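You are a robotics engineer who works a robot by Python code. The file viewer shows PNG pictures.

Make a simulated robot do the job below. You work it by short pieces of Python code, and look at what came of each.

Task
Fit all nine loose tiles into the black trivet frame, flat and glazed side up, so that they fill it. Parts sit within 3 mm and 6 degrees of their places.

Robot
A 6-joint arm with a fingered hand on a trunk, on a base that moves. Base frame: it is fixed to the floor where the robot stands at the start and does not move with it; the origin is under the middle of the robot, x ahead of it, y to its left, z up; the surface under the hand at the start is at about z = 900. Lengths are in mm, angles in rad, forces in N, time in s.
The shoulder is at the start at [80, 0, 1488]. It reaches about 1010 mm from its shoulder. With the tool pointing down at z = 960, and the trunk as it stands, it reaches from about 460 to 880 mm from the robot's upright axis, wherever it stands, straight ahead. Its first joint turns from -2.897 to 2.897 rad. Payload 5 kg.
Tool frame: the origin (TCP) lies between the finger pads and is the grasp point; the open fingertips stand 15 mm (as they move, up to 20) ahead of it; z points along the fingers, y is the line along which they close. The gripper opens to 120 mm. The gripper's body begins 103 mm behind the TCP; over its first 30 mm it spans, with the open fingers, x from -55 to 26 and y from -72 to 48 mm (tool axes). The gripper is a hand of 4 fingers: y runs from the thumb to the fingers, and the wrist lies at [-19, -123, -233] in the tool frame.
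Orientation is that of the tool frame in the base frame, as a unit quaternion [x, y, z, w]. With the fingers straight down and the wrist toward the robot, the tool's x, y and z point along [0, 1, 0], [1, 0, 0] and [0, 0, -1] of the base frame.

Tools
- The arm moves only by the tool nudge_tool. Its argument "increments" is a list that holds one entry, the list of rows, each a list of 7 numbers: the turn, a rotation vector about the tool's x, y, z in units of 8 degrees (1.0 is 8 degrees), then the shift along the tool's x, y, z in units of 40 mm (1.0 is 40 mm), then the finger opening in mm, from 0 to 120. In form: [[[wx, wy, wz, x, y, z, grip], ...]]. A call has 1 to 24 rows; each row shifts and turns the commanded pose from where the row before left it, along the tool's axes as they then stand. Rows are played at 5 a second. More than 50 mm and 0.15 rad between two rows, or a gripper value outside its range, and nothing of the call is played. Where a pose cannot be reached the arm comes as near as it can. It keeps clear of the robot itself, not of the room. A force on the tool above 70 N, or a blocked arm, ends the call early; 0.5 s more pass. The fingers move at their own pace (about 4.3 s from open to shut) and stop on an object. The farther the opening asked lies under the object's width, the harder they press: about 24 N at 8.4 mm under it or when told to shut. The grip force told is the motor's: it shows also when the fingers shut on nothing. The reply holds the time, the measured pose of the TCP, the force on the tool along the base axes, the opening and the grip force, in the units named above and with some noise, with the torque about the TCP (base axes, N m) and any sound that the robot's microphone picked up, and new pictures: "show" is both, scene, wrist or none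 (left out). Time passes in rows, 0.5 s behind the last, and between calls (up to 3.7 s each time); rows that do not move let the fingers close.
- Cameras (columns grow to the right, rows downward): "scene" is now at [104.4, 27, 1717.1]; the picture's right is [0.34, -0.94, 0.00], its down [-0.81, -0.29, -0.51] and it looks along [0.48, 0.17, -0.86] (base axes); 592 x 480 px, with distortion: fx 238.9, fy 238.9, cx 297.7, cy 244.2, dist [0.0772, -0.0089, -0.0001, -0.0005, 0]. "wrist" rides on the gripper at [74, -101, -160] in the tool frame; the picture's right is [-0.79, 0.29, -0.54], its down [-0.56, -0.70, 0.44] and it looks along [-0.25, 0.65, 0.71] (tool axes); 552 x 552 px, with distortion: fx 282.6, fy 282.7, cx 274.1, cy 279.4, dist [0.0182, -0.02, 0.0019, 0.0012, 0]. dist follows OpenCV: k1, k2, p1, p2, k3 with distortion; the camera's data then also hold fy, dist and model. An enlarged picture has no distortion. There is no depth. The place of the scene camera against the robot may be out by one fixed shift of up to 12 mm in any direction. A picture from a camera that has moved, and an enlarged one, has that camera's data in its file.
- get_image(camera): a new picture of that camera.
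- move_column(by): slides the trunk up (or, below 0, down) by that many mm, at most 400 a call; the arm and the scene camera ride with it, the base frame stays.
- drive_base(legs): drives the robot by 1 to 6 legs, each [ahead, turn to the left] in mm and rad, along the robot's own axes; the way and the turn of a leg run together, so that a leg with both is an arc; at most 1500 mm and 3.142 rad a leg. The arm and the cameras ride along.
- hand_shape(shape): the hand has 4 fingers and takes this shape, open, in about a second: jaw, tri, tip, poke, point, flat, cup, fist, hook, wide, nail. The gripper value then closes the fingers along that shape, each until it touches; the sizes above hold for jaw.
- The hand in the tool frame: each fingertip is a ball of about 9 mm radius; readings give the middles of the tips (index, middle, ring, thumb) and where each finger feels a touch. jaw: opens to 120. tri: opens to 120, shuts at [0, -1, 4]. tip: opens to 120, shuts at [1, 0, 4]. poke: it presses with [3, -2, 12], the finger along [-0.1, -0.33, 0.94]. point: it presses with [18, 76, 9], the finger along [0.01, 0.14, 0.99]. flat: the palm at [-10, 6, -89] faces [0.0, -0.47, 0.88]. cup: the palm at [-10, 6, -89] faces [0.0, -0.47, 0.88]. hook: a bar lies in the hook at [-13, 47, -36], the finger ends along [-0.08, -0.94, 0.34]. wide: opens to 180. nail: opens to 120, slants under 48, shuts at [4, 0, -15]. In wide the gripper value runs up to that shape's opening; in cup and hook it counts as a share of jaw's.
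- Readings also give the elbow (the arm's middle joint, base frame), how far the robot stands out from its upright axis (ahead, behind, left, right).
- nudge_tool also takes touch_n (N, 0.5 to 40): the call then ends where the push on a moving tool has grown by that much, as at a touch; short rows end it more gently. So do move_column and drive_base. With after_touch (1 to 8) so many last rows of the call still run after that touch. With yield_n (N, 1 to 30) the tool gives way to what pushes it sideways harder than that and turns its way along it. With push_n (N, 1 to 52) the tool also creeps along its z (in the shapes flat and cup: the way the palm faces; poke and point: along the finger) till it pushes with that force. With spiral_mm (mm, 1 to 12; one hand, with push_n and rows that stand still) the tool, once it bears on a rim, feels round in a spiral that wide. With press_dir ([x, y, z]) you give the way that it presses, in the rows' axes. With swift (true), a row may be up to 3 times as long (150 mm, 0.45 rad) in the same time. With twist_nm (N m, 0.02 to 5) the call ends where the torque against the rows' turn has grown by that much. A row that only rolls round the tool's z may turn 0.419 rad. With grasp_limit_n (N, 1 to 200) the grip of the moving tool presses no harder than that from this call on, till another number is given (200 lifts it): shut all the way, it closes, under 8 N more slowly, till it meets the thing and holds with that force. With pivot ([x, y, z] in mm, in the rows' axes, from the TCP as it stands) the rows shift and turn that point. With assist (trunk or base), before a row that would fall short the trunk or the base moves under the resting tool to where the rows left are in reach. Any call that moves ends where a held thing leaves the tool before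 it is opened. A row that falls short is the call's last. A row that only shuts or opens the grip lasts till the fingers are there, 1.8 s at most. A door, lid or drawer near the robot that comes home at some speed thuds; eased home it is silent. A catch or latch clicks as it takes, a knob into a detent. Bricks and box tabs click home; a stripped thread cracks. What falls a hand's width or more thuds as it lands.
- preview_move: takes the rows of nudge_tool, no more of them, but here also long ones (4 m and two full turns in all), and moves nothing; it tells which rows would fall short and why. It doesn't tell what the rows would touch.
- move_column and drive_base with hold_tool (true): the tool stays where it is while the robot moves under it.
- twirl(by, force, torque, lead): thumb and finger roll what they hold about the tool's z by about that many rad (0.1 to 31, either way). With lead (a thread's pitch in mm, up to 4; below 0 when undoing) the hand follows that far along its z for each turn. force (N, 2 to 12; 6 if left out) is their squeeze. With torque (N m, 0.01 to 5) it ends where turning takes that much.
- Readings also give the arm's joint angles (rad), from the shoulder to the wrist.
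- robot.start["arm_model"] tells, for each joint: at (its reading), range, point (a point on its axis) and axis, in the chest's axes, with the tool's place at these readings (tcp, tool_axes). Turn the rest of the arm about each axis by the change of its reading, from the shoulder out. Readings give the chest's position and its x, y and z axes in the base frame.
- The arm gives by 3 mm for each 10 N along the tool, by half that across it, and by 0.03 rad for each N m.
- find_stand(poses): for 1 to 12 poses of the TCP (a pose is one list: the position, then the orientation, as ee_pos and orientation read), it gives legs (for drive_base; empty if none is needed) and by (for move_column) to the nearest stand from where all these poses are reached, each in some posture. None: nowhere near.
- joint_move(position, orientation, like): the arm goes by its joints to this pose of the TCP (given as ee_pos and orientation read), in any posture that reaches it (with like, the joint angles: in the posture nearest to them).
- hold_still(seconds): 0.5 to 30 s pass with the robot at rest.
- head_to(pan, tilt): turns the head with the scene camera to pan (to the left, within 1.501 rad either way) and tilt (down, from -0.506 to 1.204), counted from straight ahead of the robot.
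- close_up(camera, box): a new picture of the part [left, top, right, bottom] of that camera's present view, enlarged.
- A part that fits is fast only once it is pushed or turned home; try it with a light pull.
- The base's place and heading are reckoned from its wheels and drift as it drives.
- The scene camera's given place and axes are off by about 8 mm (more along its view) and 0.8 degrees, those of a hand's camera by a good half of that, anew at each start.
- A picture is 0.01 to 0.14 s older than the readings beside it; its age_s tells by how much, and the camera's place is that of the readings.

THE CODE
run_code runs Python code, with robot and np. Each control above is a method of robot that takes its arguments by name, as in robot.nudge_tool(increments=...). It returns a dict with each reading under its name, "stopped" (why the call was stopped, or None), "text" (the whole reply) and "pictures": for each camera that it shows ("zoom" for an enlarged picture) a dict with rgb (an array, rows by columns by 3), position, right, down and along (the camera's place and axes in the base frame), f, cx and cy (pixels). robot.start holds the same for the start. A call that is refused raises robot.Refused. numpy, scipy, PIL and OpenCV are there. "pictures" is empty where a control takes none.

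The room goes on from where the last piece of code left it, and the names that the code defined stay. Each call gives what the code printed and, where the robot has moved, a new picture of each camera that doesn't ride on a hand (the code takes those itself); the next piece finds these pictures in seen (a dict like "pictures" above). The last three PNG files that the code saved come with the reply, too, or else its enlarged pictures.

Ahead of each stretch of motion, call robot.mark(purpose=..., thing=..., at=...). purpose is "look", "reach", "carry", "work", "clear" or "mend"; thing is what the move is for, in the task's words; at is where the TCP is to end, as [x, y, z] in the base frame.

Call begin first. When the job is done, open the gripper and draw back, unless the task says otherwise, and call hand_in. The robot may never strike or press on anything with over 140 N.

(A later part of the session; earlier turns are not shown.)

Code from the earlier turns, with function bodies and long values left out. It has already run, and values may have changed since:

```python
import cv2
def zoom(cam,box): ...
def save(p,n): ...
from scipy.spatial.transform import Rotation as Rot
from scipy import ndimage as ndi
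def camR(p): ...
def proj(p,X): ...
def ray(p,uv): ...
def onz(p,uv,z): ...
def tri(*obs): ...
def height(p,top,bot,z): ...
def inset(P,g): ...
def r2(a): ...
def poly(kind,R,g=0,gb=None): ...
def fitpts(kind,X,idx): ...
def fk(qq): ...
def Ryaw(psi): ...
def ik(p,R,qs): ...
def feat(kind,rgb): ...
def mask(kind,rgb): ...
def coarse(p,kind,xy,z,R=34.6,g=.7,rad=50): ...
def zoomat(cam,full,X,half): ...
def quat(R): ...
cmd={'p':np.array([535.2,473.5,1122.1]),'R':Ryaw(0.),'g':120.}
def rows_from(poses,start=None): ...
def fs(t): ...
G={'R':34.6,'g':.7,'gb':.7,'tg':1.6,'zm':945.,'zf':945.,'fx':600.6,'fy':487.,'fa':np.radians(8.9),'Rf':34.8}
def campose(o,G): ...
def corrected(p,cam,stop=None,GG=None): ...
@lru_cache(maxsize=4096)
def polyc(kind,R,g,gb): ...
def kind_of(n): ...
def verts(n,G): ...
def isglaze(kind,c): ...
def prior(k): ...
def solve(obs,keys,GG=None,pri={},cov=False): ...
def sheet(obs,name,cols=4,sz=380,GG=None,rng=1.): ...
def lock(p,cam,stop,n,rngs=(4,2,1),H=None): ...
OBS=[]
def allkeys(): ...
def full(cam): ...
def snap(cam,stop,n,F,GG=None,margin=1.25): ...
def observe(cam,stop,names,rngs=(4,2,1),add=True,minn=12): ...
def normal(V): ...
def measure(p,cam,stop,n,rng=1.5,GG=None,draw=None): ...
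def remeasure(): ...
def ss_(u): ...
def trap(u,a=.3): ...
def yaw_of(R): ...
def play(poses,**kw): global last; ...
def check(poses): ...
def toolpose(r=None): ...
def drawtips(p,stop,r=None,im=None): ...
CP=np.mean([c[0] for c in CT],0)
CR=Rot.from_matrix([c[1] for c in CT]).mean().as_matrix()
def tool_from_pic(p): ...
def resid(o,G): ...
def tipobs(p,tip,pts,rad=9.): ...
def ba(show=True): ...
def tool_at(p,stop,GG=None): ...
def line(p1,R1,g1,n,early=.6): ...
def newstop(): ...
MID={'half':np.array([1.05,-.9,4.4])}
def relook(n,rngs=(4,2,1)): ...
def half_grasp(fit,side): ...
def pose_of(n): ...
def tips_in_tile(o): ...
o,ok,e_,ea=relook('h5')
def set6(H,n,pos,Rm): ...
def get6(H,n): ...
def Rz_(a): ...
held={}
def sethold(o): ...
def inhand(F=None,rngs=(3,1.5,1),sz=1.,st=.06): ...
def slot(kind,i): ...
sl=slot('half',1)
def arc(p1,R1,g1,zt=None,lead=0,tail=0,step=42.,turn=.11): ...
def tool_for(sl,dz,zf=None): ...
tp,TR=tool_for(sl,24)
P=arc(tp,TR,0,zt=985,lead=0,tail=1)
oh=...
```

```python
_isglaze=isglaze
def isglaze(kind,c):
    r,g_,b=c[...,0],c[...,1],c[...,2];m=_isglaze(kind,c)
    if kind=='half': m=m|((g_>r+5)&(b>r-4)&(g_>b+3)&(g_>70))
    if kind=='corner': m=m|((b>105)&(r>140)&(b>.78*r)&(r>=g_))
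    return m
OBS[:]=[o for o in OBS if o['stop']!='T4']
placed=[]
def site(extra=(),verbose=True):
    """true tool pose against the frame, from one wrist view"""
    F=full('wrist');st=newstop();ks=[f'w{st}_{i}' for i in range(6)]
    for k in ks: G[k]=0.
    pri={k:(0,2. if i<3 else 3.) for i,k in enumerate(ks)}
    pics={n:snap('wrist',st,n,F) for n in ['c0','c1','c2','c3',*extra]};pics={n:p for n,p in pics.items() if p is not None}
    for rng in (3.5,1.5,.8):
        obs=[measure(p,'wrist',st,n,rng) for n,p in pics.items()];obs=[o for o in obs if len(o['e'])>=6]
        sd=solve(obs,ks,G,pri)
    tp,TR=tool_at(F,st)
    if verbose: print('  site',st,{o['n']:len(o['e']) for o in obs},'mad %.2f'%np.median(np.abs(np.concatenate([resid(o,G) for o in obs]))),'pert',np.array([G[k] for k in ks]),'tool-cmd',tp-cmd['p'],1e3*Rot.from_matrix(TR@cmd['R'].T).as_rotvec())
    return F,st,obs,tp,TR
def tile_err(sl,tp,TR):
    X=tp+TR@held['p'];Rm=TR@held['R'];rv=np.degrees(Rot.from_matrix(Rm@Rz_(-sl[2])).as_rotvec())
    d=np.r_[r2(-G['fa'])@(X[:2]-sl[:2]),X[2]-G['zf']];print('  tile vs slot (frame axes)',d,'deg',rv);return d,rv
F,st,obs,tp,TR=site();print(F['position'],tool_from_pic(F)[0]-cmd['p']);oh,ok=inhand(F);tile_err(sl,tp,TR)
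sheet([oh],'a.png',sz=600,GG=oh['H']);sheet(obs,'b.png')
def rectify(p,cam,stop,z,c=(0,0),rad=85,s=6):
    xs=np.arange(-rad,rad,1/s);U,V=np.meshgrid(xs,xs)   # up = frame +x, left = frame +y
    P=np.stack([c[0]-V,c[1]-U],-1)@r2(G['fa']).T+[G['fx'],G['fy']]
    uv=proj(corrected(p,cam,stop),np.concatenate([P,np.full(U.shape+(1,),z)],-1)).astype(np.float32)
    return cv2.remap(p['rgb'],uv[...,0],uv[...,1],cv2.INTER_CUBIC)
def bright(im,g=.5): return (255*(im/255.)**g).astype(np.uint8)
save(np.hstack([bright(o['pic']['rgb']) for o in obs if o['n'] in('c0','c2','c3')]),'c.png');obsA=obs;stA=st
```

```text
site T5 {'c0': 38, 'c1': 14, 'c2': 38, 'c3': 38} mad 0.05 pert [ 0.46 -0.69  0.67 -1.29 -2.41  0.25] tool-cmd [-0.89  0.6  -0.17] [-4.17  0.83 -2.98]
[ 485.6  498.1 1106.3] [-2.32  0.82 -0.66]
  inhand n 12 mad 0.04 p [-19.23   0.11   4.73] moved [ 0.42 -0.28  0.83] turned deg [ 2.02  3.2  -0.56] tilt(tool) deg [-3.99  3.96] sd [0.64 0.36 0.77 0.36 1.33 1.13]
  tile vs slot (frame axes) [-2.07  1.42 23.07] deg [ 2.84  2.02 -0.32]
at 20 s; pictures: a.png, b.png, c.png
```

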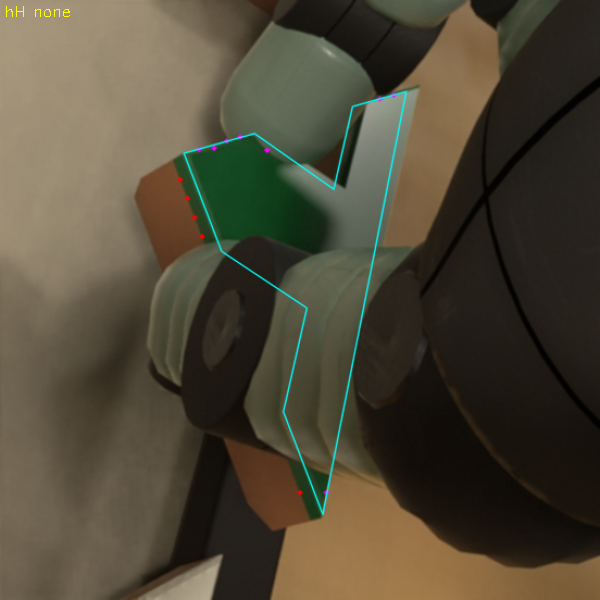

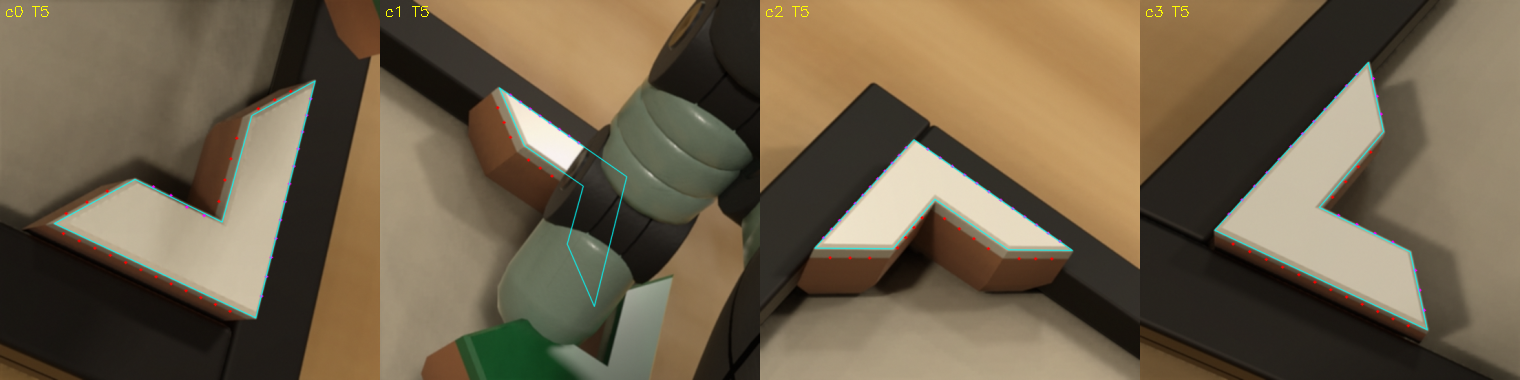

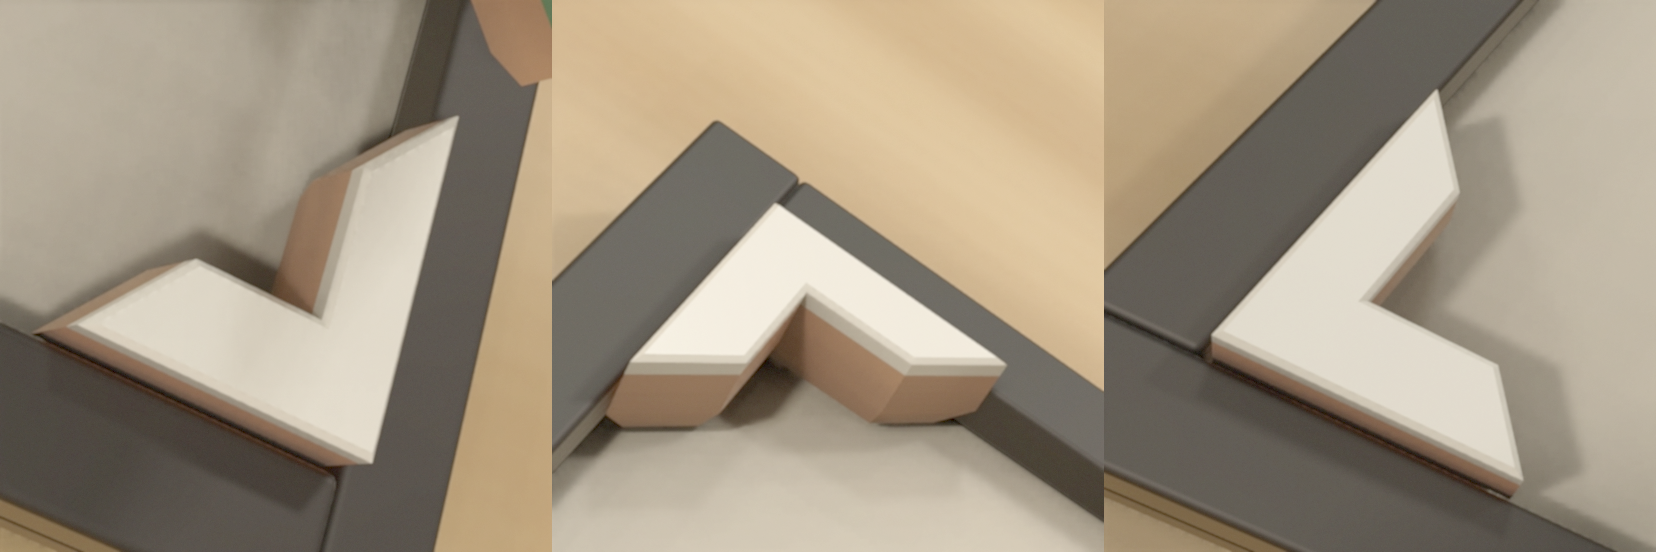

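```python
PALM=np.array([(300,368),(310,345),(320,315),(325,296),(353,223),(380,196),(552,233),(552,487),(441,359),(365,402),(335,420),(306,404)],np.float32)
WC=CR.copy()
def tippx(i):
    d=np.array([G[f'wc{k}'] for k in range(6)]);Y=Rot.from_rotvec(d[3:]*1e-3).as_matrix()@(CR@(np.array(last['fingertips'][i])-CP)-d[:3])
    return Y[:2]/Y[2]*282.6+[274.1,279.4]
def segd(u,a,b):
    a=np.array(a,float);b=np.array(b,float);t=np.clip((u-a)@(b-a)/((b-a)@(b-a)),0,1);return np.linalg.norm(u-a-t*(b-a))
def occl(p,u):
    if 'tips' not in p: return False
    u=(u-[p['cx'],p['cy']])/p['f']*282.6+[274.1,279.4]
    return segd(u,p['tips'][1],(315,372))<22 or segd(u,p['tips'][0],(345,250))<13.5 or cv2.pointPolygonTest(PALM,(float(u[0]),float(u[1])),False)>0
_zoom=zoom
def zoom(cam,box):
    p=robot.close_up(camera=cam,box=box)['pictures']['zoom']
    if cam=='wrist': p['tips']=(tippx(0),tippx(3))
    return p
def measure(p,cam,stop,n,rng=1.5,GG=None,draw=None):
    GG=GG or G;pc=corrected(p,cam,stop,GG);V=verts(n,GG);kind=kind_of(n)
    if '_I' not in p: p['_I']=cv2.GaussianBlur(p['rgb'].astype(np.float32),(0,0),.8).astype(np.float16)
    I=p['_I'].astype(np.float32);H,W=I.shape[:2]
    sc=p['f']/((V.mean(0)-pc['position'])@pc['along']);up=normal(V);out=[]
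    for i in range(len(V)):
        A,B=V[i],V[(i+1)%len(V)];L=np.linalg.norm(B-A);E=(B-A)/L;N=np.cross(E,up)
        vd=pc['position']-(A+B)/2;fa=(vd@N)/(vd@up)
        if -.02<fa<.12: continue
        face=fa>0;code=1 if face else (-1 if fa<-1 else 0)
        dz=-up*GG['tg']*face+(up-N)*GG['ch']*(code==-1)
        m=max(2,int((L-3)/2.5))
        for t in 1.5+(np.arange(m)+.5)/m*(L-3):
            X=A+E*t+dz;u,ue,un=proj(pc,np.array([X,X+E*.1,X+N*.1]));e_=ue-u;el=np.linalg.norm(e_)*10;e_/=np.linalg.norm(e_)
            if occl(p,u): continue
            nn=np.array([e_[1],-e_[0]]);nn*=np.sign(nn@(un-u))
            pad=max(3,.6*sc);ss=np.arange(-rng*sc-pad,rng*sc+pad,.5);tt=np.linspace(-1,1,7)*el*(L-3)/m/2
            UV=(u+ss[:,None,None]*nn+tt[None,:,None]*e_).astype(np.float32)
            if UV.min()<1 or UV[...,0].max()>W-2 or UV[...,1].max()>H-2: continue
            pr=cv2.remap(I,UV[...,0],UV[...,1],cv2.INTER_LINEAR).mean(1)
            d=ndi.gaussian_filter1d(pr,1.5,axis=0,order=1)*2
            if face: s={'star':d[:,0]-d[:,2],'half':d[:,0]-d[:,1],'cross':d[:,2]-d[:,1]+.3*d[:,0],'corner':d[:,0]-1.1*d[:,1]}[kind]
            else: s=np.linalg.norm(d,axis=1)
            k_=int(pad*2);ok=np.zeros(len(s),bool);gl=_isglaze(kind,pr) if kind!='corner' else isglaze(kind,pr)
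            ter=(pr[:,0]>1.15*pr[:,1])&(pr[:,0]>1.3*pr[:,2])
            if face:
                ok[k_:-k_]=ter[2*k_:]
                if kind!='corner' and cam=='wrist': ok[k_:-k_]&=gl[:-2*k_]|~ter[:-2*k_]
            else:
                ok[k_:-k_]=gl[:-2*k_]&((~gl[2*k_:])|(kind=='corner'))
                if 'tips' in p and kind in('half','star') and not gl[:len(gl)//2].any():   # glare on the glaze
                    gg=(pr[:,1 if kind=='half' else 2]>=pr[:,0]-2)&(pr[:,1]>40);ok[k_:-k_]=gg[:-2*k_]&~gg[2*k_:]
            ok[1:-1]&=(s[1:-1]>=s[2:])&(s[1:-1]>=s[:-2])
            if not ok.any(): continue
            j=np.argmax(np.where(ok,s,-1e9))
            if s[j]<(1.2 if face else 2.): continue
            o_=.5*(s[j-1]-s[j+1])/(s[j-1]-2*s[j]+s[j+1]-1e-9);uu=u+(ss[j]+.5*o_)*nn
            out.append([i,code,(uu[0]-p['cx'])/p['f'],(uu[1]-p['cy'])/p['f']])
            if draw is not None: cv2.circle(draw,tuple(np.round(uu*8).astype(int)),14,(255,0,0) if face else (255,0,255),-1,cv2.LINE_AA,3)
    if draw is not None: cv2.polylines(draw,[np.round(proj(pc,V)*8).astype(np.int32)],True,(0,255,255),1,cv2.LINE_AA,3)
    out=np.array(out).reshape(-1,4)
    return {'cam':cam,'stop':stop,'R0':camR(p),'p0':np.array(p['position']),'n':n,'e':out[:,0].astype(int),'face':out[:,1],'xy':np.c_[out[:,2:],np.ones(len(out))],'pic':p}
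held['p']=np.array([-19.7,.5,3.9]);held['R']=Rot.from_rotvec(-np.radians([2.02,3.2,-.56])).as_matrix()@held['R']
oh,ok=inhand(F,st=.03);tile_err(sl,tp,TR);sheet([oh],'a.png',sz=600,GG=oh['H'])
def fr(x,y,z): return np.array([*(r2(G['fa'])@[x,y]+[G['fx'],G['fy']]),G['zf']+z])
ims=[]
for o in obsA:
    if o['n']=='c1': continue
    im=bright(o['pic']['rgb']);pc=corrected(o['pic'],'wrist',stA);V=verts(o['n'],G)
    cv2.polylines(im,[np.round(proj(pc,V-[0,0,12.3])*8).astype(np.int32)],True,(0,0,255),1,cv2.LINE_AA,3)
    for zz_,col in((-6,(255,0,0)),(-12.3,(0,160,0))):
        Wd=2*G['Rf']+.6;Q=np.array([fr(a*Wd,b_*Wd,zz_) for a,b_ in((1,1),(1,-1),(-1,-1),(-1,1))])
        cv2.polylines(im,[np.round(proj(pc,Q)*8).astype(np.int32)],True,col,1,cv2.LINE_AA,3)
    ims.append(im)
save(np.hstack(ims),'b.png')
```

```text
inhand n 21 mad 0.02 p [-19.72   0.48   4.02] moved [-0.02 -0.02  0.12] turned deg [-0.17  0.09 -0.07] tilt(tool) deg [-0.91  1.75] sd [0.53 0.29 0.6  0.23 0.55 0.36]
  tile vs slot (frame axes) [-1.75  0.93 23.8 ] deg [ 0.07 -0.58 -0.89]
at 20 s; pictures: a.png, b.png
```

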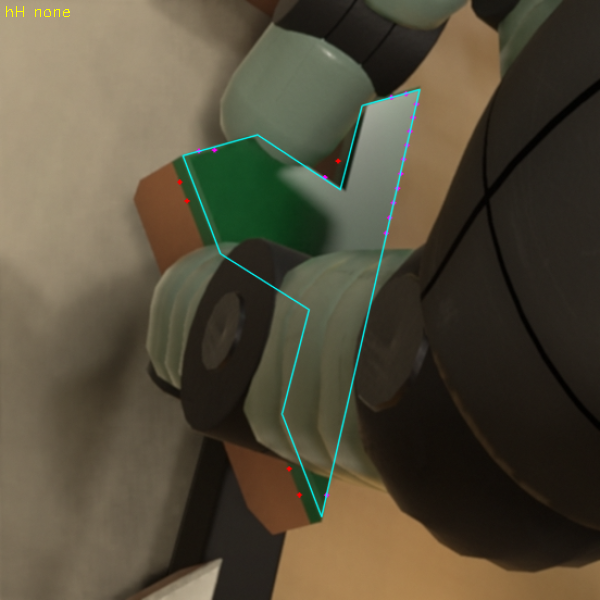

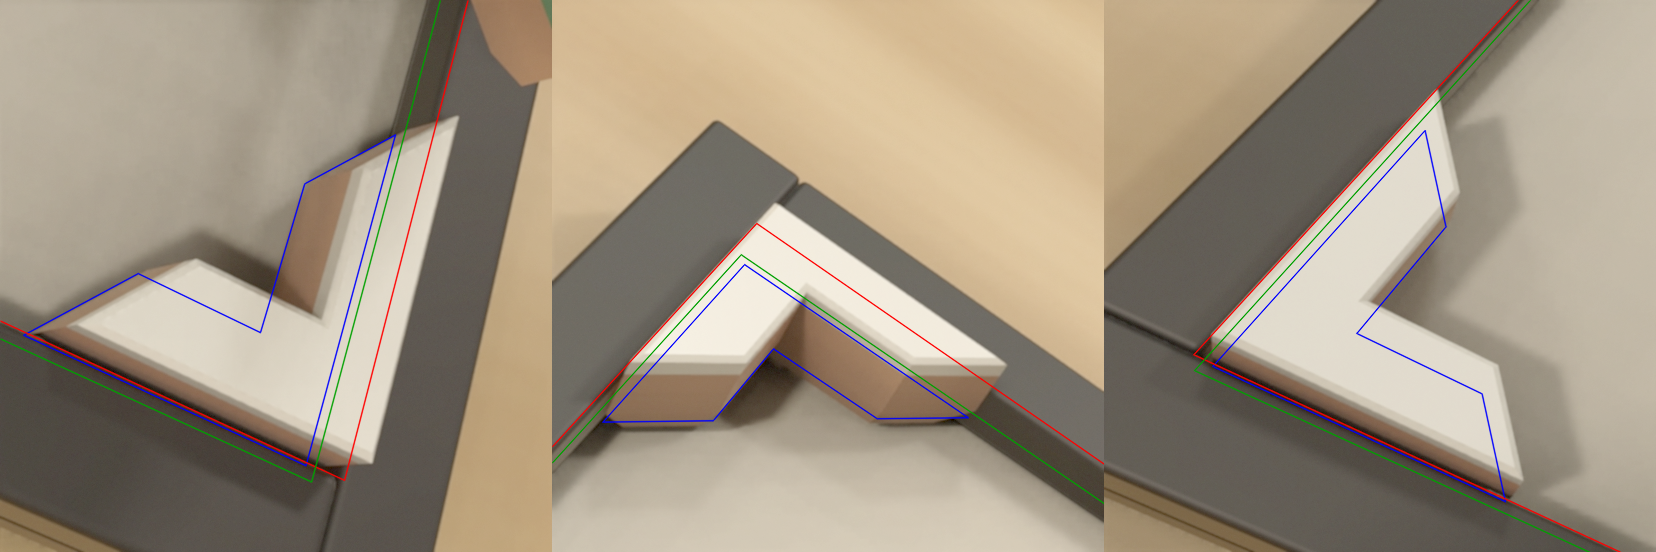

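```python
def toward(sl,dz,tp,TR,off=(0,0)):
    """commanded pose that brings the held tile to the slot (+off in tile axes), given the true tool pose now"""
    s2=np.array([*(sl[:2]+r2(sl[2])@off),sl[2]]);p,R=tool_for(s2,dz)
    return cmd['p']+(p-tp),(R@TR.T)@cmd['R']
p,R=toward(sl,3,tp,TR,(1.0,0))
robot.mark(purpose='carry',thing='green half-cross tile',at=(p-[0,0,3]).tolist())
play(line(p,R,0,6,.5)+[(p,R,0)],touch_n=3)
F,st,obs,tp,TR=site();oh,ok=inhand(F,st=.03);tile_err(sl,tp,TR);sheet([oh],'a.png',sz=600,GG=oh['H'])
save(zoom('wrist',[170,240,390,460]),'b.png')
```

```text
t 21.2 stop None pos [605.5, 437.0, 930.3] err [ 0.44  1.52 -1.09] rot err mrad [ 1.27 -4.01 -2.3 ] 
  F [0.3, 0.5, -0.1] grip 19.0 9.5 tips [2.7, 16.8, 4.0] [0.0, -15.8, 3.1] chest z 1373.0
   ['touch: [[1.7, 11.5, 4.0], -, -, [0.2, -9.6, 3.0]]', "joints allow a turn about the tool's z of: [1.396, -2.094]"]
  site T6 {'c0': 38, 'c1': 10, 'c2': 38, 'c3': 38} mad 0.04 pert [-1.08  0.39 -0.61 -1.21  0.11 -0.12] tool-cmd [-0.07  0.49 -0.36] [ 1.74 -6.7  -3.82]
  inhand n 20 mad 0.01 p [-19.6    0.34   3.73] moved [ 0.13 -0.14 -0.29] turned deg [-0.03 -0.02 -0.01] tilt(tool) deg [-0.89  1.72] sd [0.53 0.27 0.59 0.2  0.55 0.34]
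  tile vs slot (frame axes) [0.66 0.92 3.  ] deg [ 0.33 -0.46 -0.04]
at 21 s; pictures: scene, a.png, b.png
```

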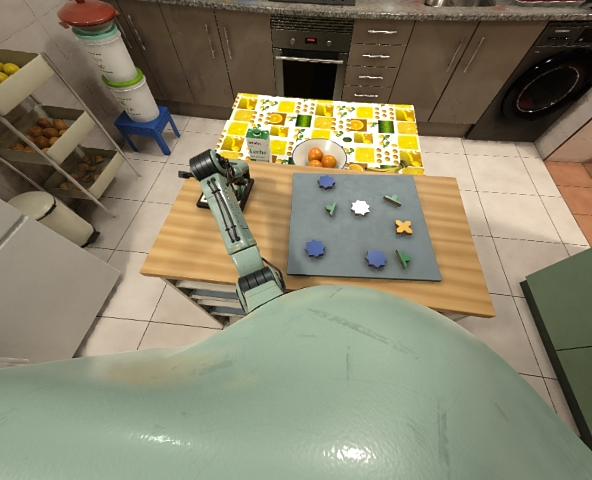

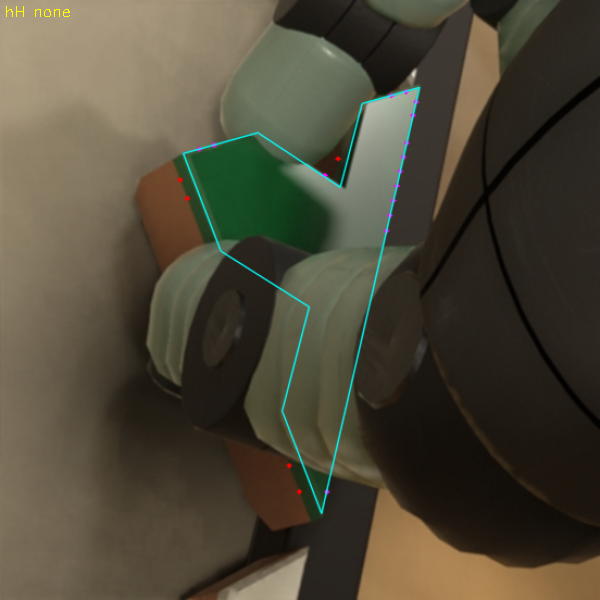

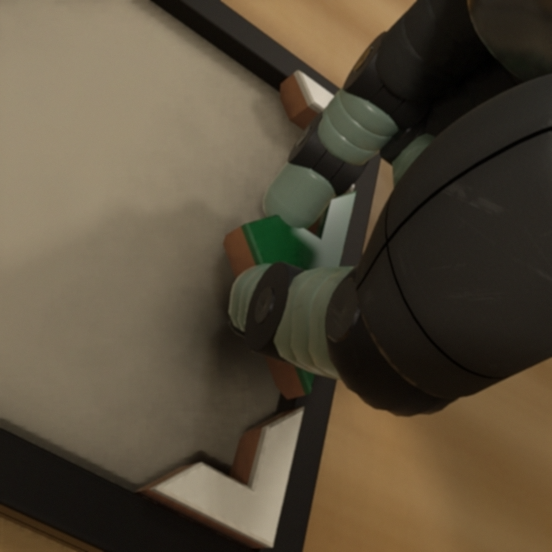

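```python
def flatfit(F,st,tp,TR,sl,name):
    X=tp+TR@held['p'];Rm=TR@held['R'];G[name+'_x'],G[name+'_y'],G[name+'_a']=X[0],X[1],np.arctan2(Rm[1,0],Rm[0,0])
    o=lock(snap('wrist',st,name,F),'wrist',st,name,(2.5,1.5,.8),G)
    d=np.r_[r2(-G['fa'])@(o['fit'][:2]-sl[:2]),np.degrees((o['fit'][2]-sl[2]+np.pi)%(2*np.pi)-np.pi)]
    print('  flat fit',name,'n',len(o['e']),'mad %.2f'%np.median(np.abs(resid(o,G))),'vs slot',d);return o,d
p,R=toward(sl,-.8,tp,TR,(-.6,0))
play(line(p,R,0,3,.6)+[(p,R,0)]*2,touch_n=4)
F,st,obs,tp,TR=site();oh,ok=inhand(F,st=.03);tile_err(sl,tp,TR);o,d=flatfit(F,st,tp,TR,sl,'hP1');sheet([o],'a.png',sz=600)
```

```text
t 22.3 stop None pos [604.5, 436.0, 926.9] err [-0.15  2.11 -0.61] rot err mrad [ 5.09 -5.14 -3.12] 
  F [0.1, -0.4, 0.4] grip 19.0 9.7 tips [2.7, 16.8, 4.0] [0.0, -15.8, 3.1] chest z 1373.0
   ['mean force: [0.33, 0.18, 0.06]', 'touch: [[1.8, 11.1, 3.0], -, -, [0.4, -8.5, 3.2]]', "joints allow a turn about the tool's z of: [1.396, -2.094]"]
  site T7 {'c0': 35, 'c1': 11, 'c2': 38, 'c3': 38} mad 0.05 pert [-1.31 -0.39  0.13 -1.89  0.49  0.09] tool-cmd [ 0.3   0.19 -0.23] [ 4.93 -6.03 -4.25]
  inhand n 19 mad 0.02 p [-20.     0.52   4.13] moved [-0.4   0.18  0.4 ] turned deg [-0.47  0.08 -0.55] tilt(tool) deg [-0.96  1.25] sd [0.52 0.27 0.59 0.24 0.55 0.39]
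  tile vs slot (frame axes) [ 0.5  -1.36 -1.12] deg [ 0.32 -0.41  0.53]
  flat fit hP1 n 20 mad 0.04 vs slot [-0.26 -0.71  0.36]
at 22 s; pictures: scene, a.png
```

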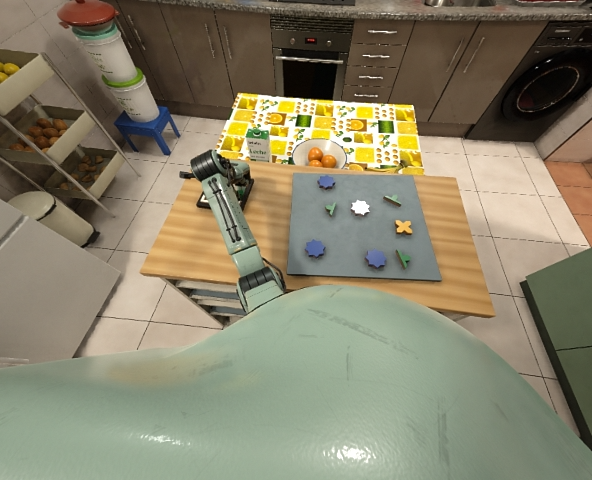

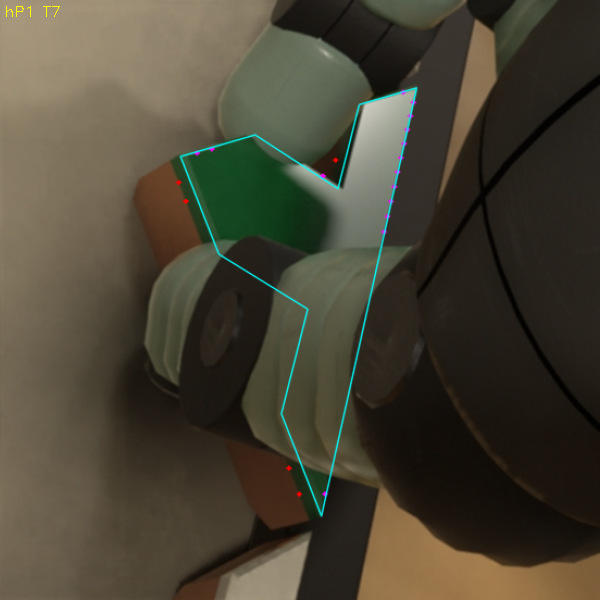

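```python
robot.mark(purpose='clear',thing='green half-cross tile',at=(cmd['p']+[0,0,30]).tolist())
play([(cmd['p'],cmd['R'],32)])
F,st,obs,tp,TR=site();o,d=flatfit(F,st,tp,TR,sl,'hP1');sheet([o],'a.png',sz=600)
```

```text
t 23.8 stop None pos [604.5, 436.0, 927.0] err [-0.15  2.11 -0.51] rot err mrad [ 5.09 -5.14 -3.12] 
  F [-0.7, -0.3, -0.2] grip 33.0 0.0 tips [1.2, 25.4, 5.4] [0.3, -26.1, 3.2] chest z 1373.0
   ['mean force: [0.19, -0.07, 0.05]', "joints allow a turn about the tool's z of: [1.396, -2.094]"]
  site T8 {'c0': 29, 'c1': 12, 'c2': 38, 'c3': 38} mad 0.05 pert [-1.38 -0.45  0.17 -1.86  0.41  0.06] tool-cmd [ 0.27  0.26 -0.04] [ 4.85 -6.23 -4.23]
  flat fit hP1 n 29 mad 0.09 vs slot [-0.4  -0.6   0.24]
at 24 s; pictures: scene, a.png
```

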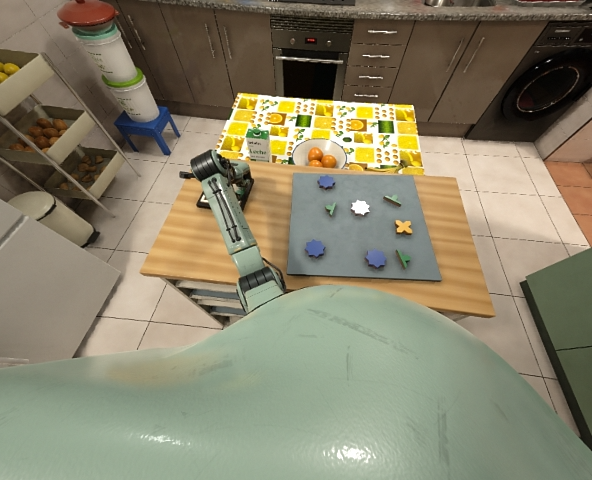

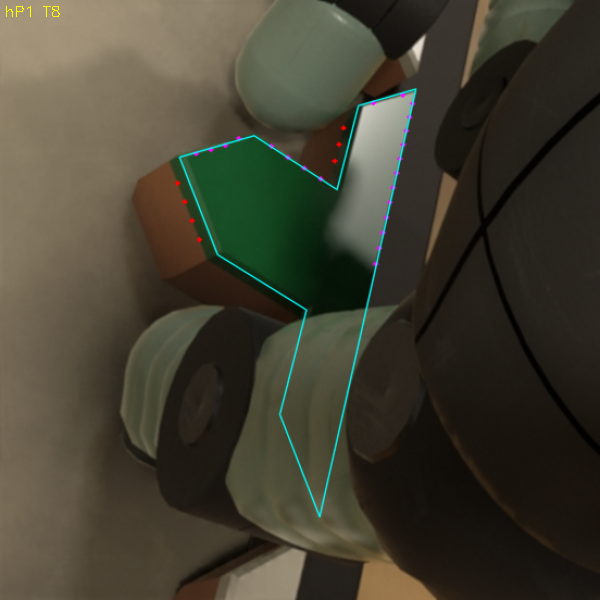

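```python
OBS.extend(obs+[o]);OBS.extend(obsA);placed.append('hP1')
def scenecheck(n):
    nn=observe('scene','none',[n],add=False)
    return bool(nn) and len(nn[0]['e'])>=20 and np.hypot(*(nn[0]['fit']-pose_of(n))[:2])<2
def slot_of(n): return slot(kind_of(n),int(n[2]) if len(n)>2 else 0)
def report(n,GG=None):
    GG=GG or G;s=slot_of(n);per={'h':2*np.pi,'s':np.pi/4,'x':np.pi/2}[n[0]]
    return np.r_[r2(-G['fa'])@([GG[n+'_x'],GG[n+'_y']]-s[:2]),np.degrees((GG[n+'_a']-s[2]+per/2)%per-per/2)]
def survey(name=None):
    """placed tiles against the frame corners, by the scene camera"""
    Fs=full('scene');p=zoomat('scene',corrected(Fs,'scene','none'),fr(0,0,0),26);H=dict(G);ks=[f'sS_{i}' for i in range(6)]
    for k in ks: H[k]=0.
    for rng in (3,1):
        ob=[measure(p,'scene','S',f'c{i}',rng,H) for i in range(4)];solve(ob,ks,H,{k:(0,1. if i<3 else 2.) for i,k in enumerate(ks)})
    print('  survey corners',[len(o['e']) for o in ob],'pert',np.array([H[k] for k in ks]))
    for n in placed:
        o=lock(p,'scene','S',n,(1.5,.8,.6),H);print('   ',n,len(o['e']),'mad %.2f'%np.median(np.abs(resid(o,H))),report(n,H))
    if name: save(cv2.resize(p['rgb'],None,fx=1.5,fy=1.5,interpolation=cv2.INTER_CUBIC),name)
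    return p,H
def approach(n,graspf,opening,thing,pic='a.png'):
    if not scenecheck(n): print('tile not where expected');return None
    tgt,psi=graspf(pose_of(n))
    P=arc(tgt+[0,0,22],psi,opening,zt=985,lead=2,tail=1)
    if len(P)<24: P.append(P[-1])
    if not check(P): return None
    robot.mark(purpose='reach',thing=thing,at=tgt.tolist())
    if play(P)['stopped']: return None
    survey('s.png')
    o,ok,e_,ea=relook(n)
    if ok:
        tgt,psi=graspf(o['fit'])
        r=play(line(tgt-e_,Ryaw(psi-ea),opening,5),touch_n=4)
        o,ok,e_,ea=relook(n);tips_in_tile(o);ok=ok and not r['stopped']
    im=drawtips(o['pic'],'none');H=dict(G);H[n+'_x'],H[n+'_y'],H[n+'_a']=o['fit'];measure(o['pic'],'wrist','none',n,1,H,im);save(im,pic)
    return o if ok else None
MID['half']=np.array([.9,-.3,4.3])
o=approach('h4',lambda f:half_grasp(f,-1),32,'green half-cross tile')
```

```text
scene h4 n 54 mad 0.06 d [ 0.16  0.16 -0.  ]
24 rows: every row is in reach
t 28.9 stop None pos [535.5, -184.3, 952.6] err [-1.95 -0.38 -0.22] rot err mrad [ 2.49 -3.71 -2.81] 
  F [-0.5, 0.0, -0.3] grip 33.0 0.0 tips [1.2, 25.4, 5.4] [0.3, -26.1, 3.2] chest z 1373.0
   ["joints allow a turn about the tool's z of: [1.92, -0.175]"]
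  survey corners [38, 38, 38, 38] pert [ 1.57 -1.24  0.41  1.27  1.51  0.04]
    hP1 55 mad 0.12 [-0.26 -0.45 -0.03]
  relook h4 n 39 mad 0.01 d [-0.68 -0.77  0.15] tool-cmd [-2.11  0.07  0.49]
t 30.4 stop None pos [537.5, -184.0, 930.2] err [-1.43  0.73 -0.13] rot err mrad [ 2.5  -3.71  1.46] 
  F [0.5, 0.0, 0.0] grip 33.0 0.0 tips [1.2, 25.4, 5.4] [0.3, -26.1, 3.2] chest z 1373.0
   ["joints allow a turn about the tool's z of: [2.094, -0.349]"]
  relook h4 n 43 mad 0.01 d [-1.32 -0.71  0.08] tool-cmd [-1.44  0.44  0.57]
  tip in tile [21.46 27.04] over top -1.7
  tip in tile [ 22.63 -24.46] over top 0.3
at 30 s; pictures: scene, s.png, a.png
```

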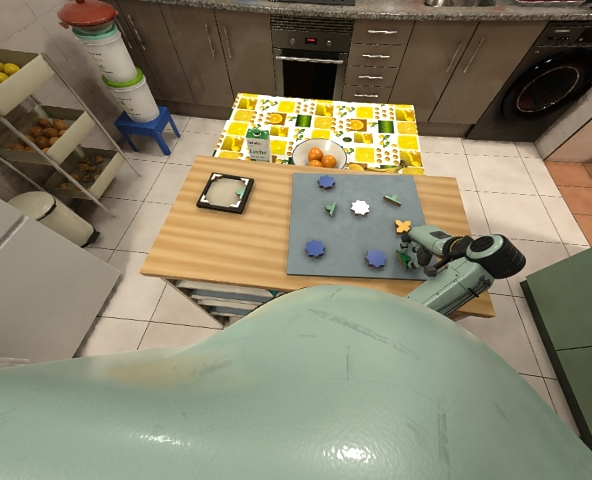

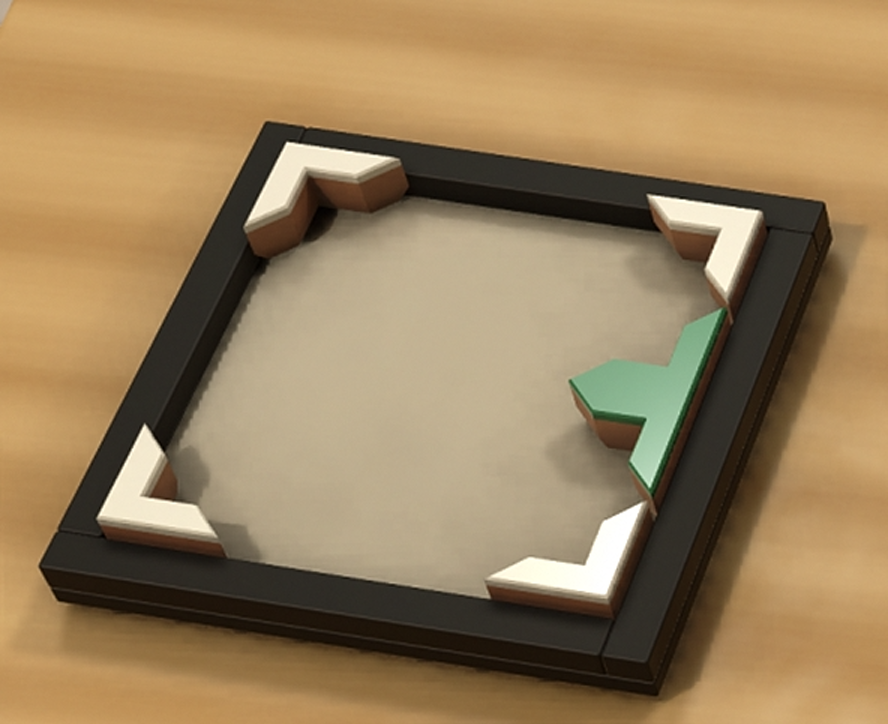

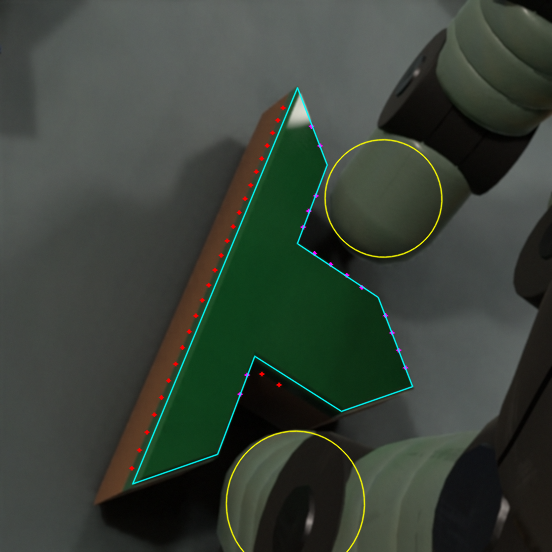

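```python
def pinch(n,force=10):
    r=play([(cmd['p'],cmd['R'],0)]*2,grasp_limit_n=force)
    o,ok,e_,ea=relook(n);tips_in_tile(o);sethold(o);oh,ok2=inhand(sz=.5,st=.04)
    return oh,ok and ok2 and r['grip_width']>12
def carry(sl,thing,dz=22):
    tp,TR=tool_for(sl,dz);P=arc(tp,TR,0,zt=985,lead=2,tail=1,step=44)
    if len(P)<24: P.append(P[-1])
    if not check(P): return False
    robot.mark(purpose='carry',thing=thing,at=(tp-[0,0,dz]).tolist())
    return not play(P)['stopped']
def look(sl,**kw):
    global F,st,obs,tp,TR,oh
    F,st,obs,tp,TR=site();oh,ok=inhand(F,**{'st':.03,'sz':.6,**kw});d,rv=tile_err(sl,tp,TR)
    im=oh['pic']['rgb'].copy();measure(oh['pic'],'wrist','none',oh['n'],1,oh['H'],im)
    save(np.hstack([im,zoom('wrist',[130,200,430,500])['rgb']]),'a.png');return ok,d,rv
oh,ok=pinch('h4');sl=slot('half',3)
if ok and carry(sl,'green half-cross tile'): look(sl)
else: sheet([oh],'a.png',sz=600,GG=oh['H'])
```

```text
t 32.3 stop None pos [537.5, -184.1, 930.2] err [-1.43  0.63 -0.13] rot err mrad [ 2.5  -3.71  1.46] 
  F [0.0, 0.3, 0.3] grip 17.5 9.9 tips [2.1, 15.0, 4.0] [0.1, -18.0, 2.9] chest z 1373.0
   ['mean force: [0.0, 0.0, -0.09]', 'touch: [[2.3, 8.7, 3.9], -, -, [-0.1, -10.2, 2.8]]', "joints allow a turn about the tool's z of: [2.094, -0.349]"]
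  relook h4 n 32 mad 0.01 d [-1.38 -0.81  2.46] tool-cmd [-1.5   0.45  0.6 ]
  tip in tile [21.21 15.82] over top -0.3
  tip in tile [ 21.99 -17.23] over top 0.6
  inhand n 32 mad 0.01 p [22.74 -1.83  3.63] moved [ 0.03 -0.24 -0.  ] turned deg [ 0.14 -0.69  0.06] tilt(tool) deg [0.77 0.41] sd [0.79 0.43 0.48 0.68 0.74 1.87]
24 rows: every row is in reach
t 37.6 stop None pos [589.2, 531.8, 949.8] err [-1.54  0.66 -0.07] rot err mrad [ 0.6  -4.89  4.37] 
  F [-0.5, -0.1, -1.2] grip 17.1 10.0 tips [2.7, 16.5, 4.6] [1.5, -18.4, 2.5] chest z 1373.0
   ['touch: [[1.6, 9.3, 4.3], -, -, [1.1, -10.5, 3.3]]', "joints allow a turn about the tool's z of: [0.873, -1.92]"]
  site T9 {'c0': 38, 'c2': 34, 'c3': 35} mad 0.05 pert [ 0.23 -0.69 -0.15 -0.94 -0.06 -1.55] tool-cmd [-1.38  0.01 -0.52] [ 1.53 -5.45  3.1 ]
  inhand n 32 mad 0.01 p [23.26 -0.94  3.58] moved [ 0.52  0.89 -0.05] turned deg [-0.34 -0.02  2.45] tilt(tool) deg [0.78 0.1 ] sd [0.82 0.15 0.57 0.49 0.66 1.52]
  tile vs slot (frame axes) [-0.51  0.71 21.56] deg [ 0.13 -0.62 -2.28]
at 38 s; pictures: scene, a.png
```

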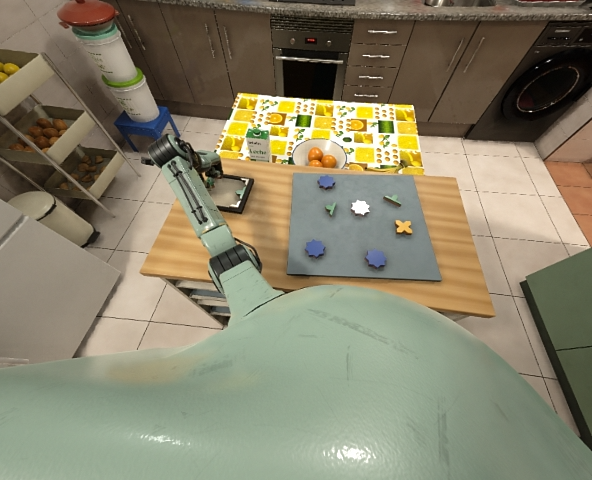

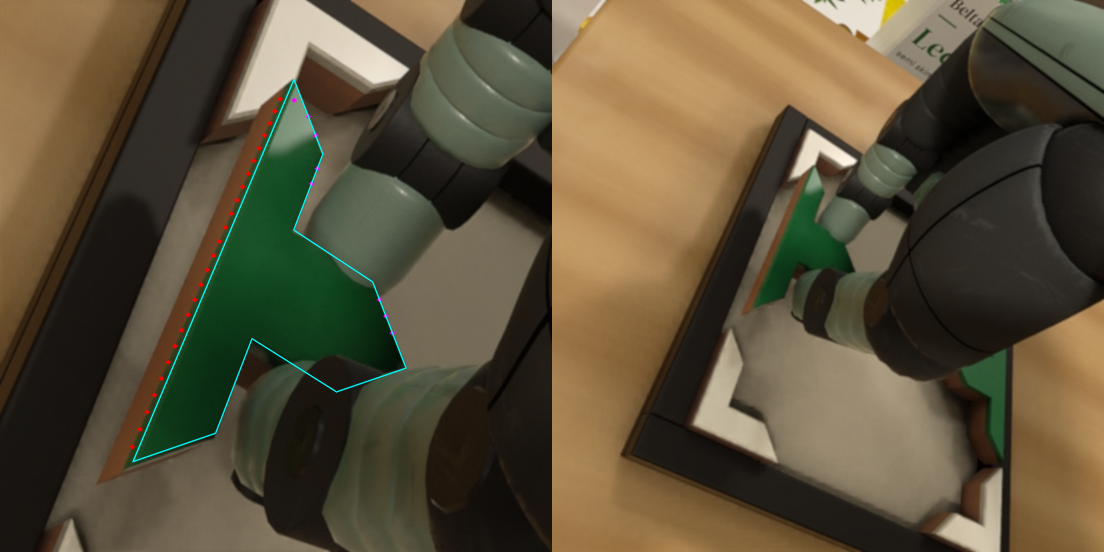

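```python
def setdown(sl,name,off1,off2):
    global o
    p,R=toward(sl,3,tp,TR,off1)
    if play(line(p,R,0,6,.5)+[(p,R,0)],touch_n=3)['stopped']: look(sl);return None
    ok,d,rv=look(sl)
    if not ok or abs(d[2]-3)>1.5 or np.abs(rv).max()>2.5: return None
    p,R=toward(sl,-.8,tp,TR,off2)
    play(line(p,R,0,3,.6)+[(p,R,0)]*2,touch_n=4)
    look(sl);o,d=flatfit(F,st,tp,TR,sl,name);return d
d=setdown(sl,'hP3',(1.2,0),(-.6,0))
```

```text
t 39.3 stop None pos [591.2, 529.7, 933.8] err [-1.29  0.2   2.49] rot err mrad [-0.46 -7.65 -2.81] 
  F [-0.2, -0.2, -0.2] grip 16.4 10.2 tips [2.1, 16.4, 5.3] [0.0, -18.3, 2.7] chest z 1373.0
   ['touch: [[1.6, 9.0, 4.5], -, -, [0.4, -9.5, 2.4]]', "joints allow a turn about the tool's z of: [0.873, -1.745]"]
  site T10 {'c0': 38, 'c2': 32, 'c3': 38} mad 0.05 pert [ 0.77  0.28  0.35 -0.67  1.55 -0.16] tool-cmd [-1.19  0.13  0.67] [ 0.19 -7.59 -2.68]
  inhand n 33 mad 0.00 p [22.78 -1.78  3.59] moved [-0.48 -0.84  0.01] turned deg [ 0.2  -0.16 -2.17] tilt(tool) deg [0.95 0.27] sd [0.8  0.17 0.57 0.54 0.52 1.55]
  tile vs slot (frame axes) [-0.49 -1.59  4.13] deg [-0.29  0.02  1.84]
t 40.5 stop None pos [591.4, 532.8, 927.5] err [-0.52  1.23  1.23] rot err mrad [ 1.15 -2.39 -1.97] 
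  F [0.5, -0.4, 0.7] grip 16.4 10.1 tips [2.1, 16.4, 5.3] [0.0, -18.3, 2.7] chest z 1373.0
   ['mean force: [-0.22, -0.16, -0.45]', 'touch: [[1.6, 8.8, 5.5], -, -, [-0.5, -9.7, 2.7]]', "joints allow a turn about the tool's z of: [0.698, -1.745]"]
  site T11 {'c0': 38, 'c2': 33, 'c3': 36} mad 0.05 pert [-0.58  0.06 -0.45  0.73  0.03 -2.21] tool-cmd [-0.91 -0.15  1.51] [ 3.59 -3.9  -3.79]
  inhand n 33 mad 0.01 p [22.77 -1.85  3.6 ] moved [-0.01 -0.08  0.01] turned deg [ 0.15 -0.27  0.03] tilt(tool) deg [1.22 0.42] sd [0.81 0.16 0.57 0.53 0.63 1.54]
  tile vs slot (frame axes) [0.18 0.29 0.13] deg [-0.07  0.32 -0.09]
  flat fit hP3 n 32 mad 0.01 vs slot [0.18 0.24 0.01]
at 40 s; pictures: scene, a.png
```

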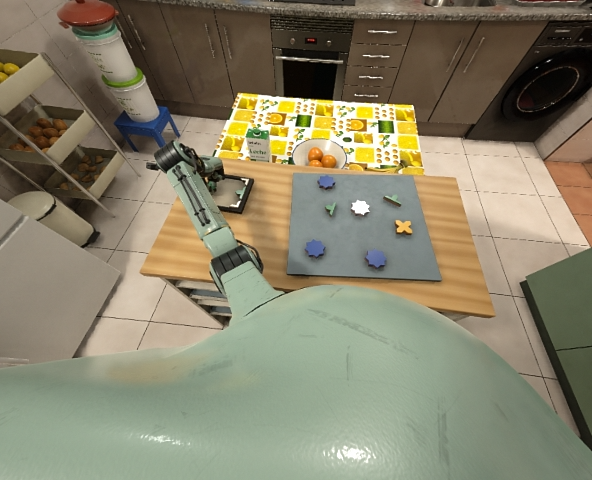

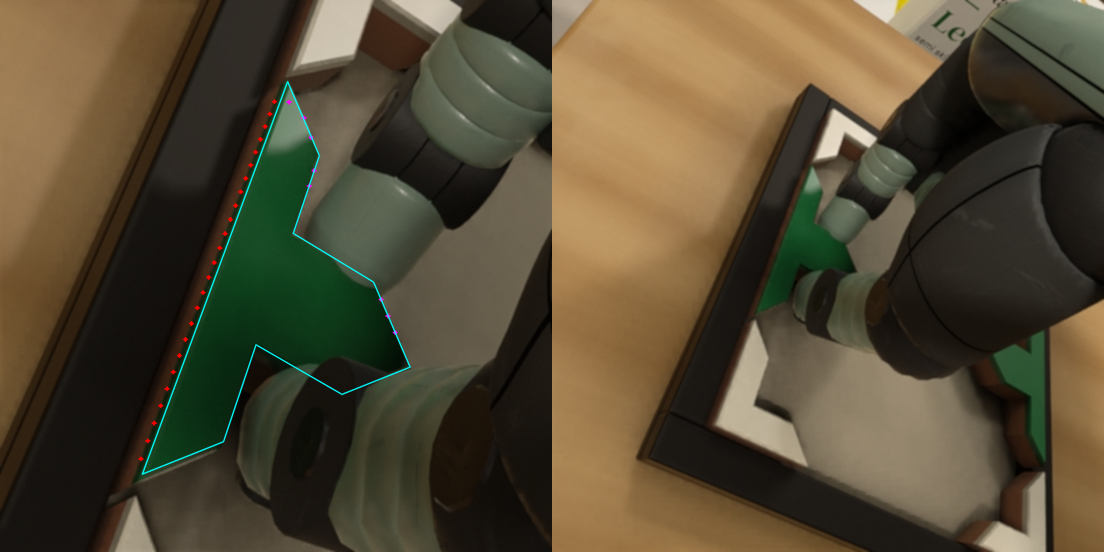

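```python
def release(name,opening,thing):
    global F,st,obs,tp,TR
    robot.mark(purpose='clear',thing=thing,at=(cmd['p']+[0,0,30]).tolist())
    play([(cmd['p'],cmd['R'],opening)])
    F,st,obs,tp,TR=site();o,d=flatfit(F,st,tp,TR,sl,name);placed.append(name);OBS.extend(obs);sheet([o],'r.png',sz=552)
    return d
d=release('hP3',31,'green half-cross tile')
if abs(d[0])<.8 and abs(d[1]-.4)<.9 and abs(d[2])<1.5:
    o=approach('h1',lambda f:half_grasp(f,1),31,'green half-cross tile')
```

```text
t 42.0 stop None pos [591.3, 532.7, 927.7] err [-0.62  1.13  1.43] rot err mrad [ 1.15 -2.39 -1.97] 
  F [0.3, 0.1, 0.2] grip 31.9 0.0 tips [1.5, 25.3, 5.3] [-1.7, -26.7, 2.9] chest z 1373.0
   ['mean force: [0.1, -0.01, -0.01]', "joints allow a turn about the tool's z of: [0.698, -1.745]"]
  site T12 {'c0': 38, 'c2': 32, 'c3': 36} mad 0.05 pert [-0.61  0.07 -0.49  0.55 -0.04 -2.26] tool-cmd [-1.   -0.17  1.63] [ 3.75 -4.13 -3.49]
  flat fit hP3 n 45 mad 0.01 vs slot [-0.88 -0.13  0.26]
at 42 s; pictures: scene, r.png
```

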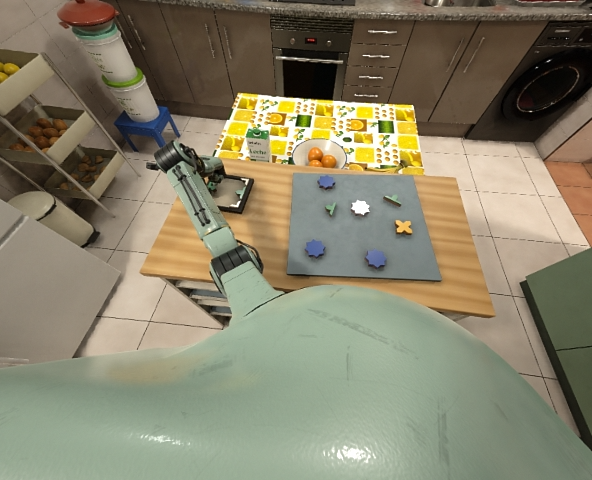

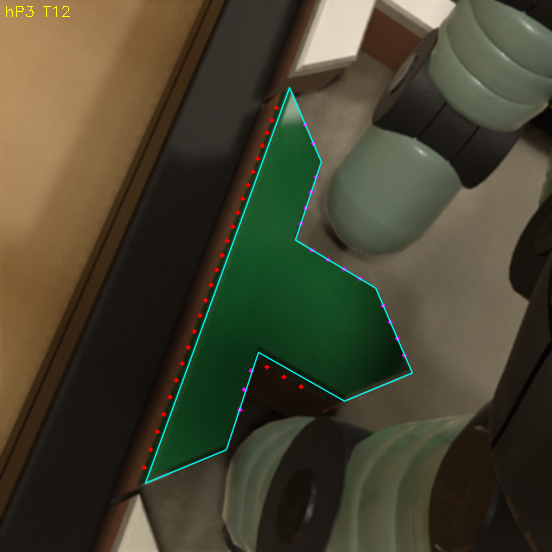

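```python
def midtips(): return (np.array(last['fingertips'][0])+last['fingertips'][3])/2
MID['half']=np.array([.4,-.6,4.2])
o=approach('h1',lambda f:half_grasp(f,1),31,'green half-cross tile')
```

```text
scene h1 n 30 mad 0.12 d [-0.17 -0.03 -0.45]
18 rows: every row is in reach
t 45.6 stop None pos [648.0, 103.4, 953.4] err [-0.19  1.08  0.68] rot err mrad [ 2.84  2.82 -0.22] 
  F [-0.7, -0.1, 0.5] grip 31.9 0.2 tips [1.5, 25.3, 5.3] [-0.2, -25.8, 3.1] chest z 1373.0
   ["joints allow a turn about the tool's z of: [1.047, -1.571]"]
  survey corners [38, 38, 38, 38] pert [ 1.59 -1.21  0.38  1.31  1.62 -0.06]
    hP1 55 mad 0.11 [-0.26 -0.49 -0.03]
    hP3 53 mad 0.05 [-0.64 -0.1   0.25]
  relook h1 n 29 mad 0.04 d [-0.24 -0.08 -0.12] tool-cmd [-0.37  0.4   0.77]
t 47.1 stop None pos [647.6, 102.0, 930.5] err [-0.77  0.17  0.56] rot err mrad [ 2.83 -0.01  2.32] 
  F [0.3, -0.3, -0.2] grip 31.9 0.1 tips [1.5, 25.3, 5.3] [-0.2, -25.8, 3.1] chest z 1373.0
   ["joints allow a turn about the tool's z of: [1.222, -1.745]"]
  relook h1 n 30 mad 0.08 d [-1.02 -1.04 -0.16] tool-cmd [-1.13 -0.89 -0.71]
  tip in tile [ 22.36 -25.92] over top -3.4
  tip in tile [20.5  25.18] over top -1.2
at 47 s; pictures: scene, s.png, a.png
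```

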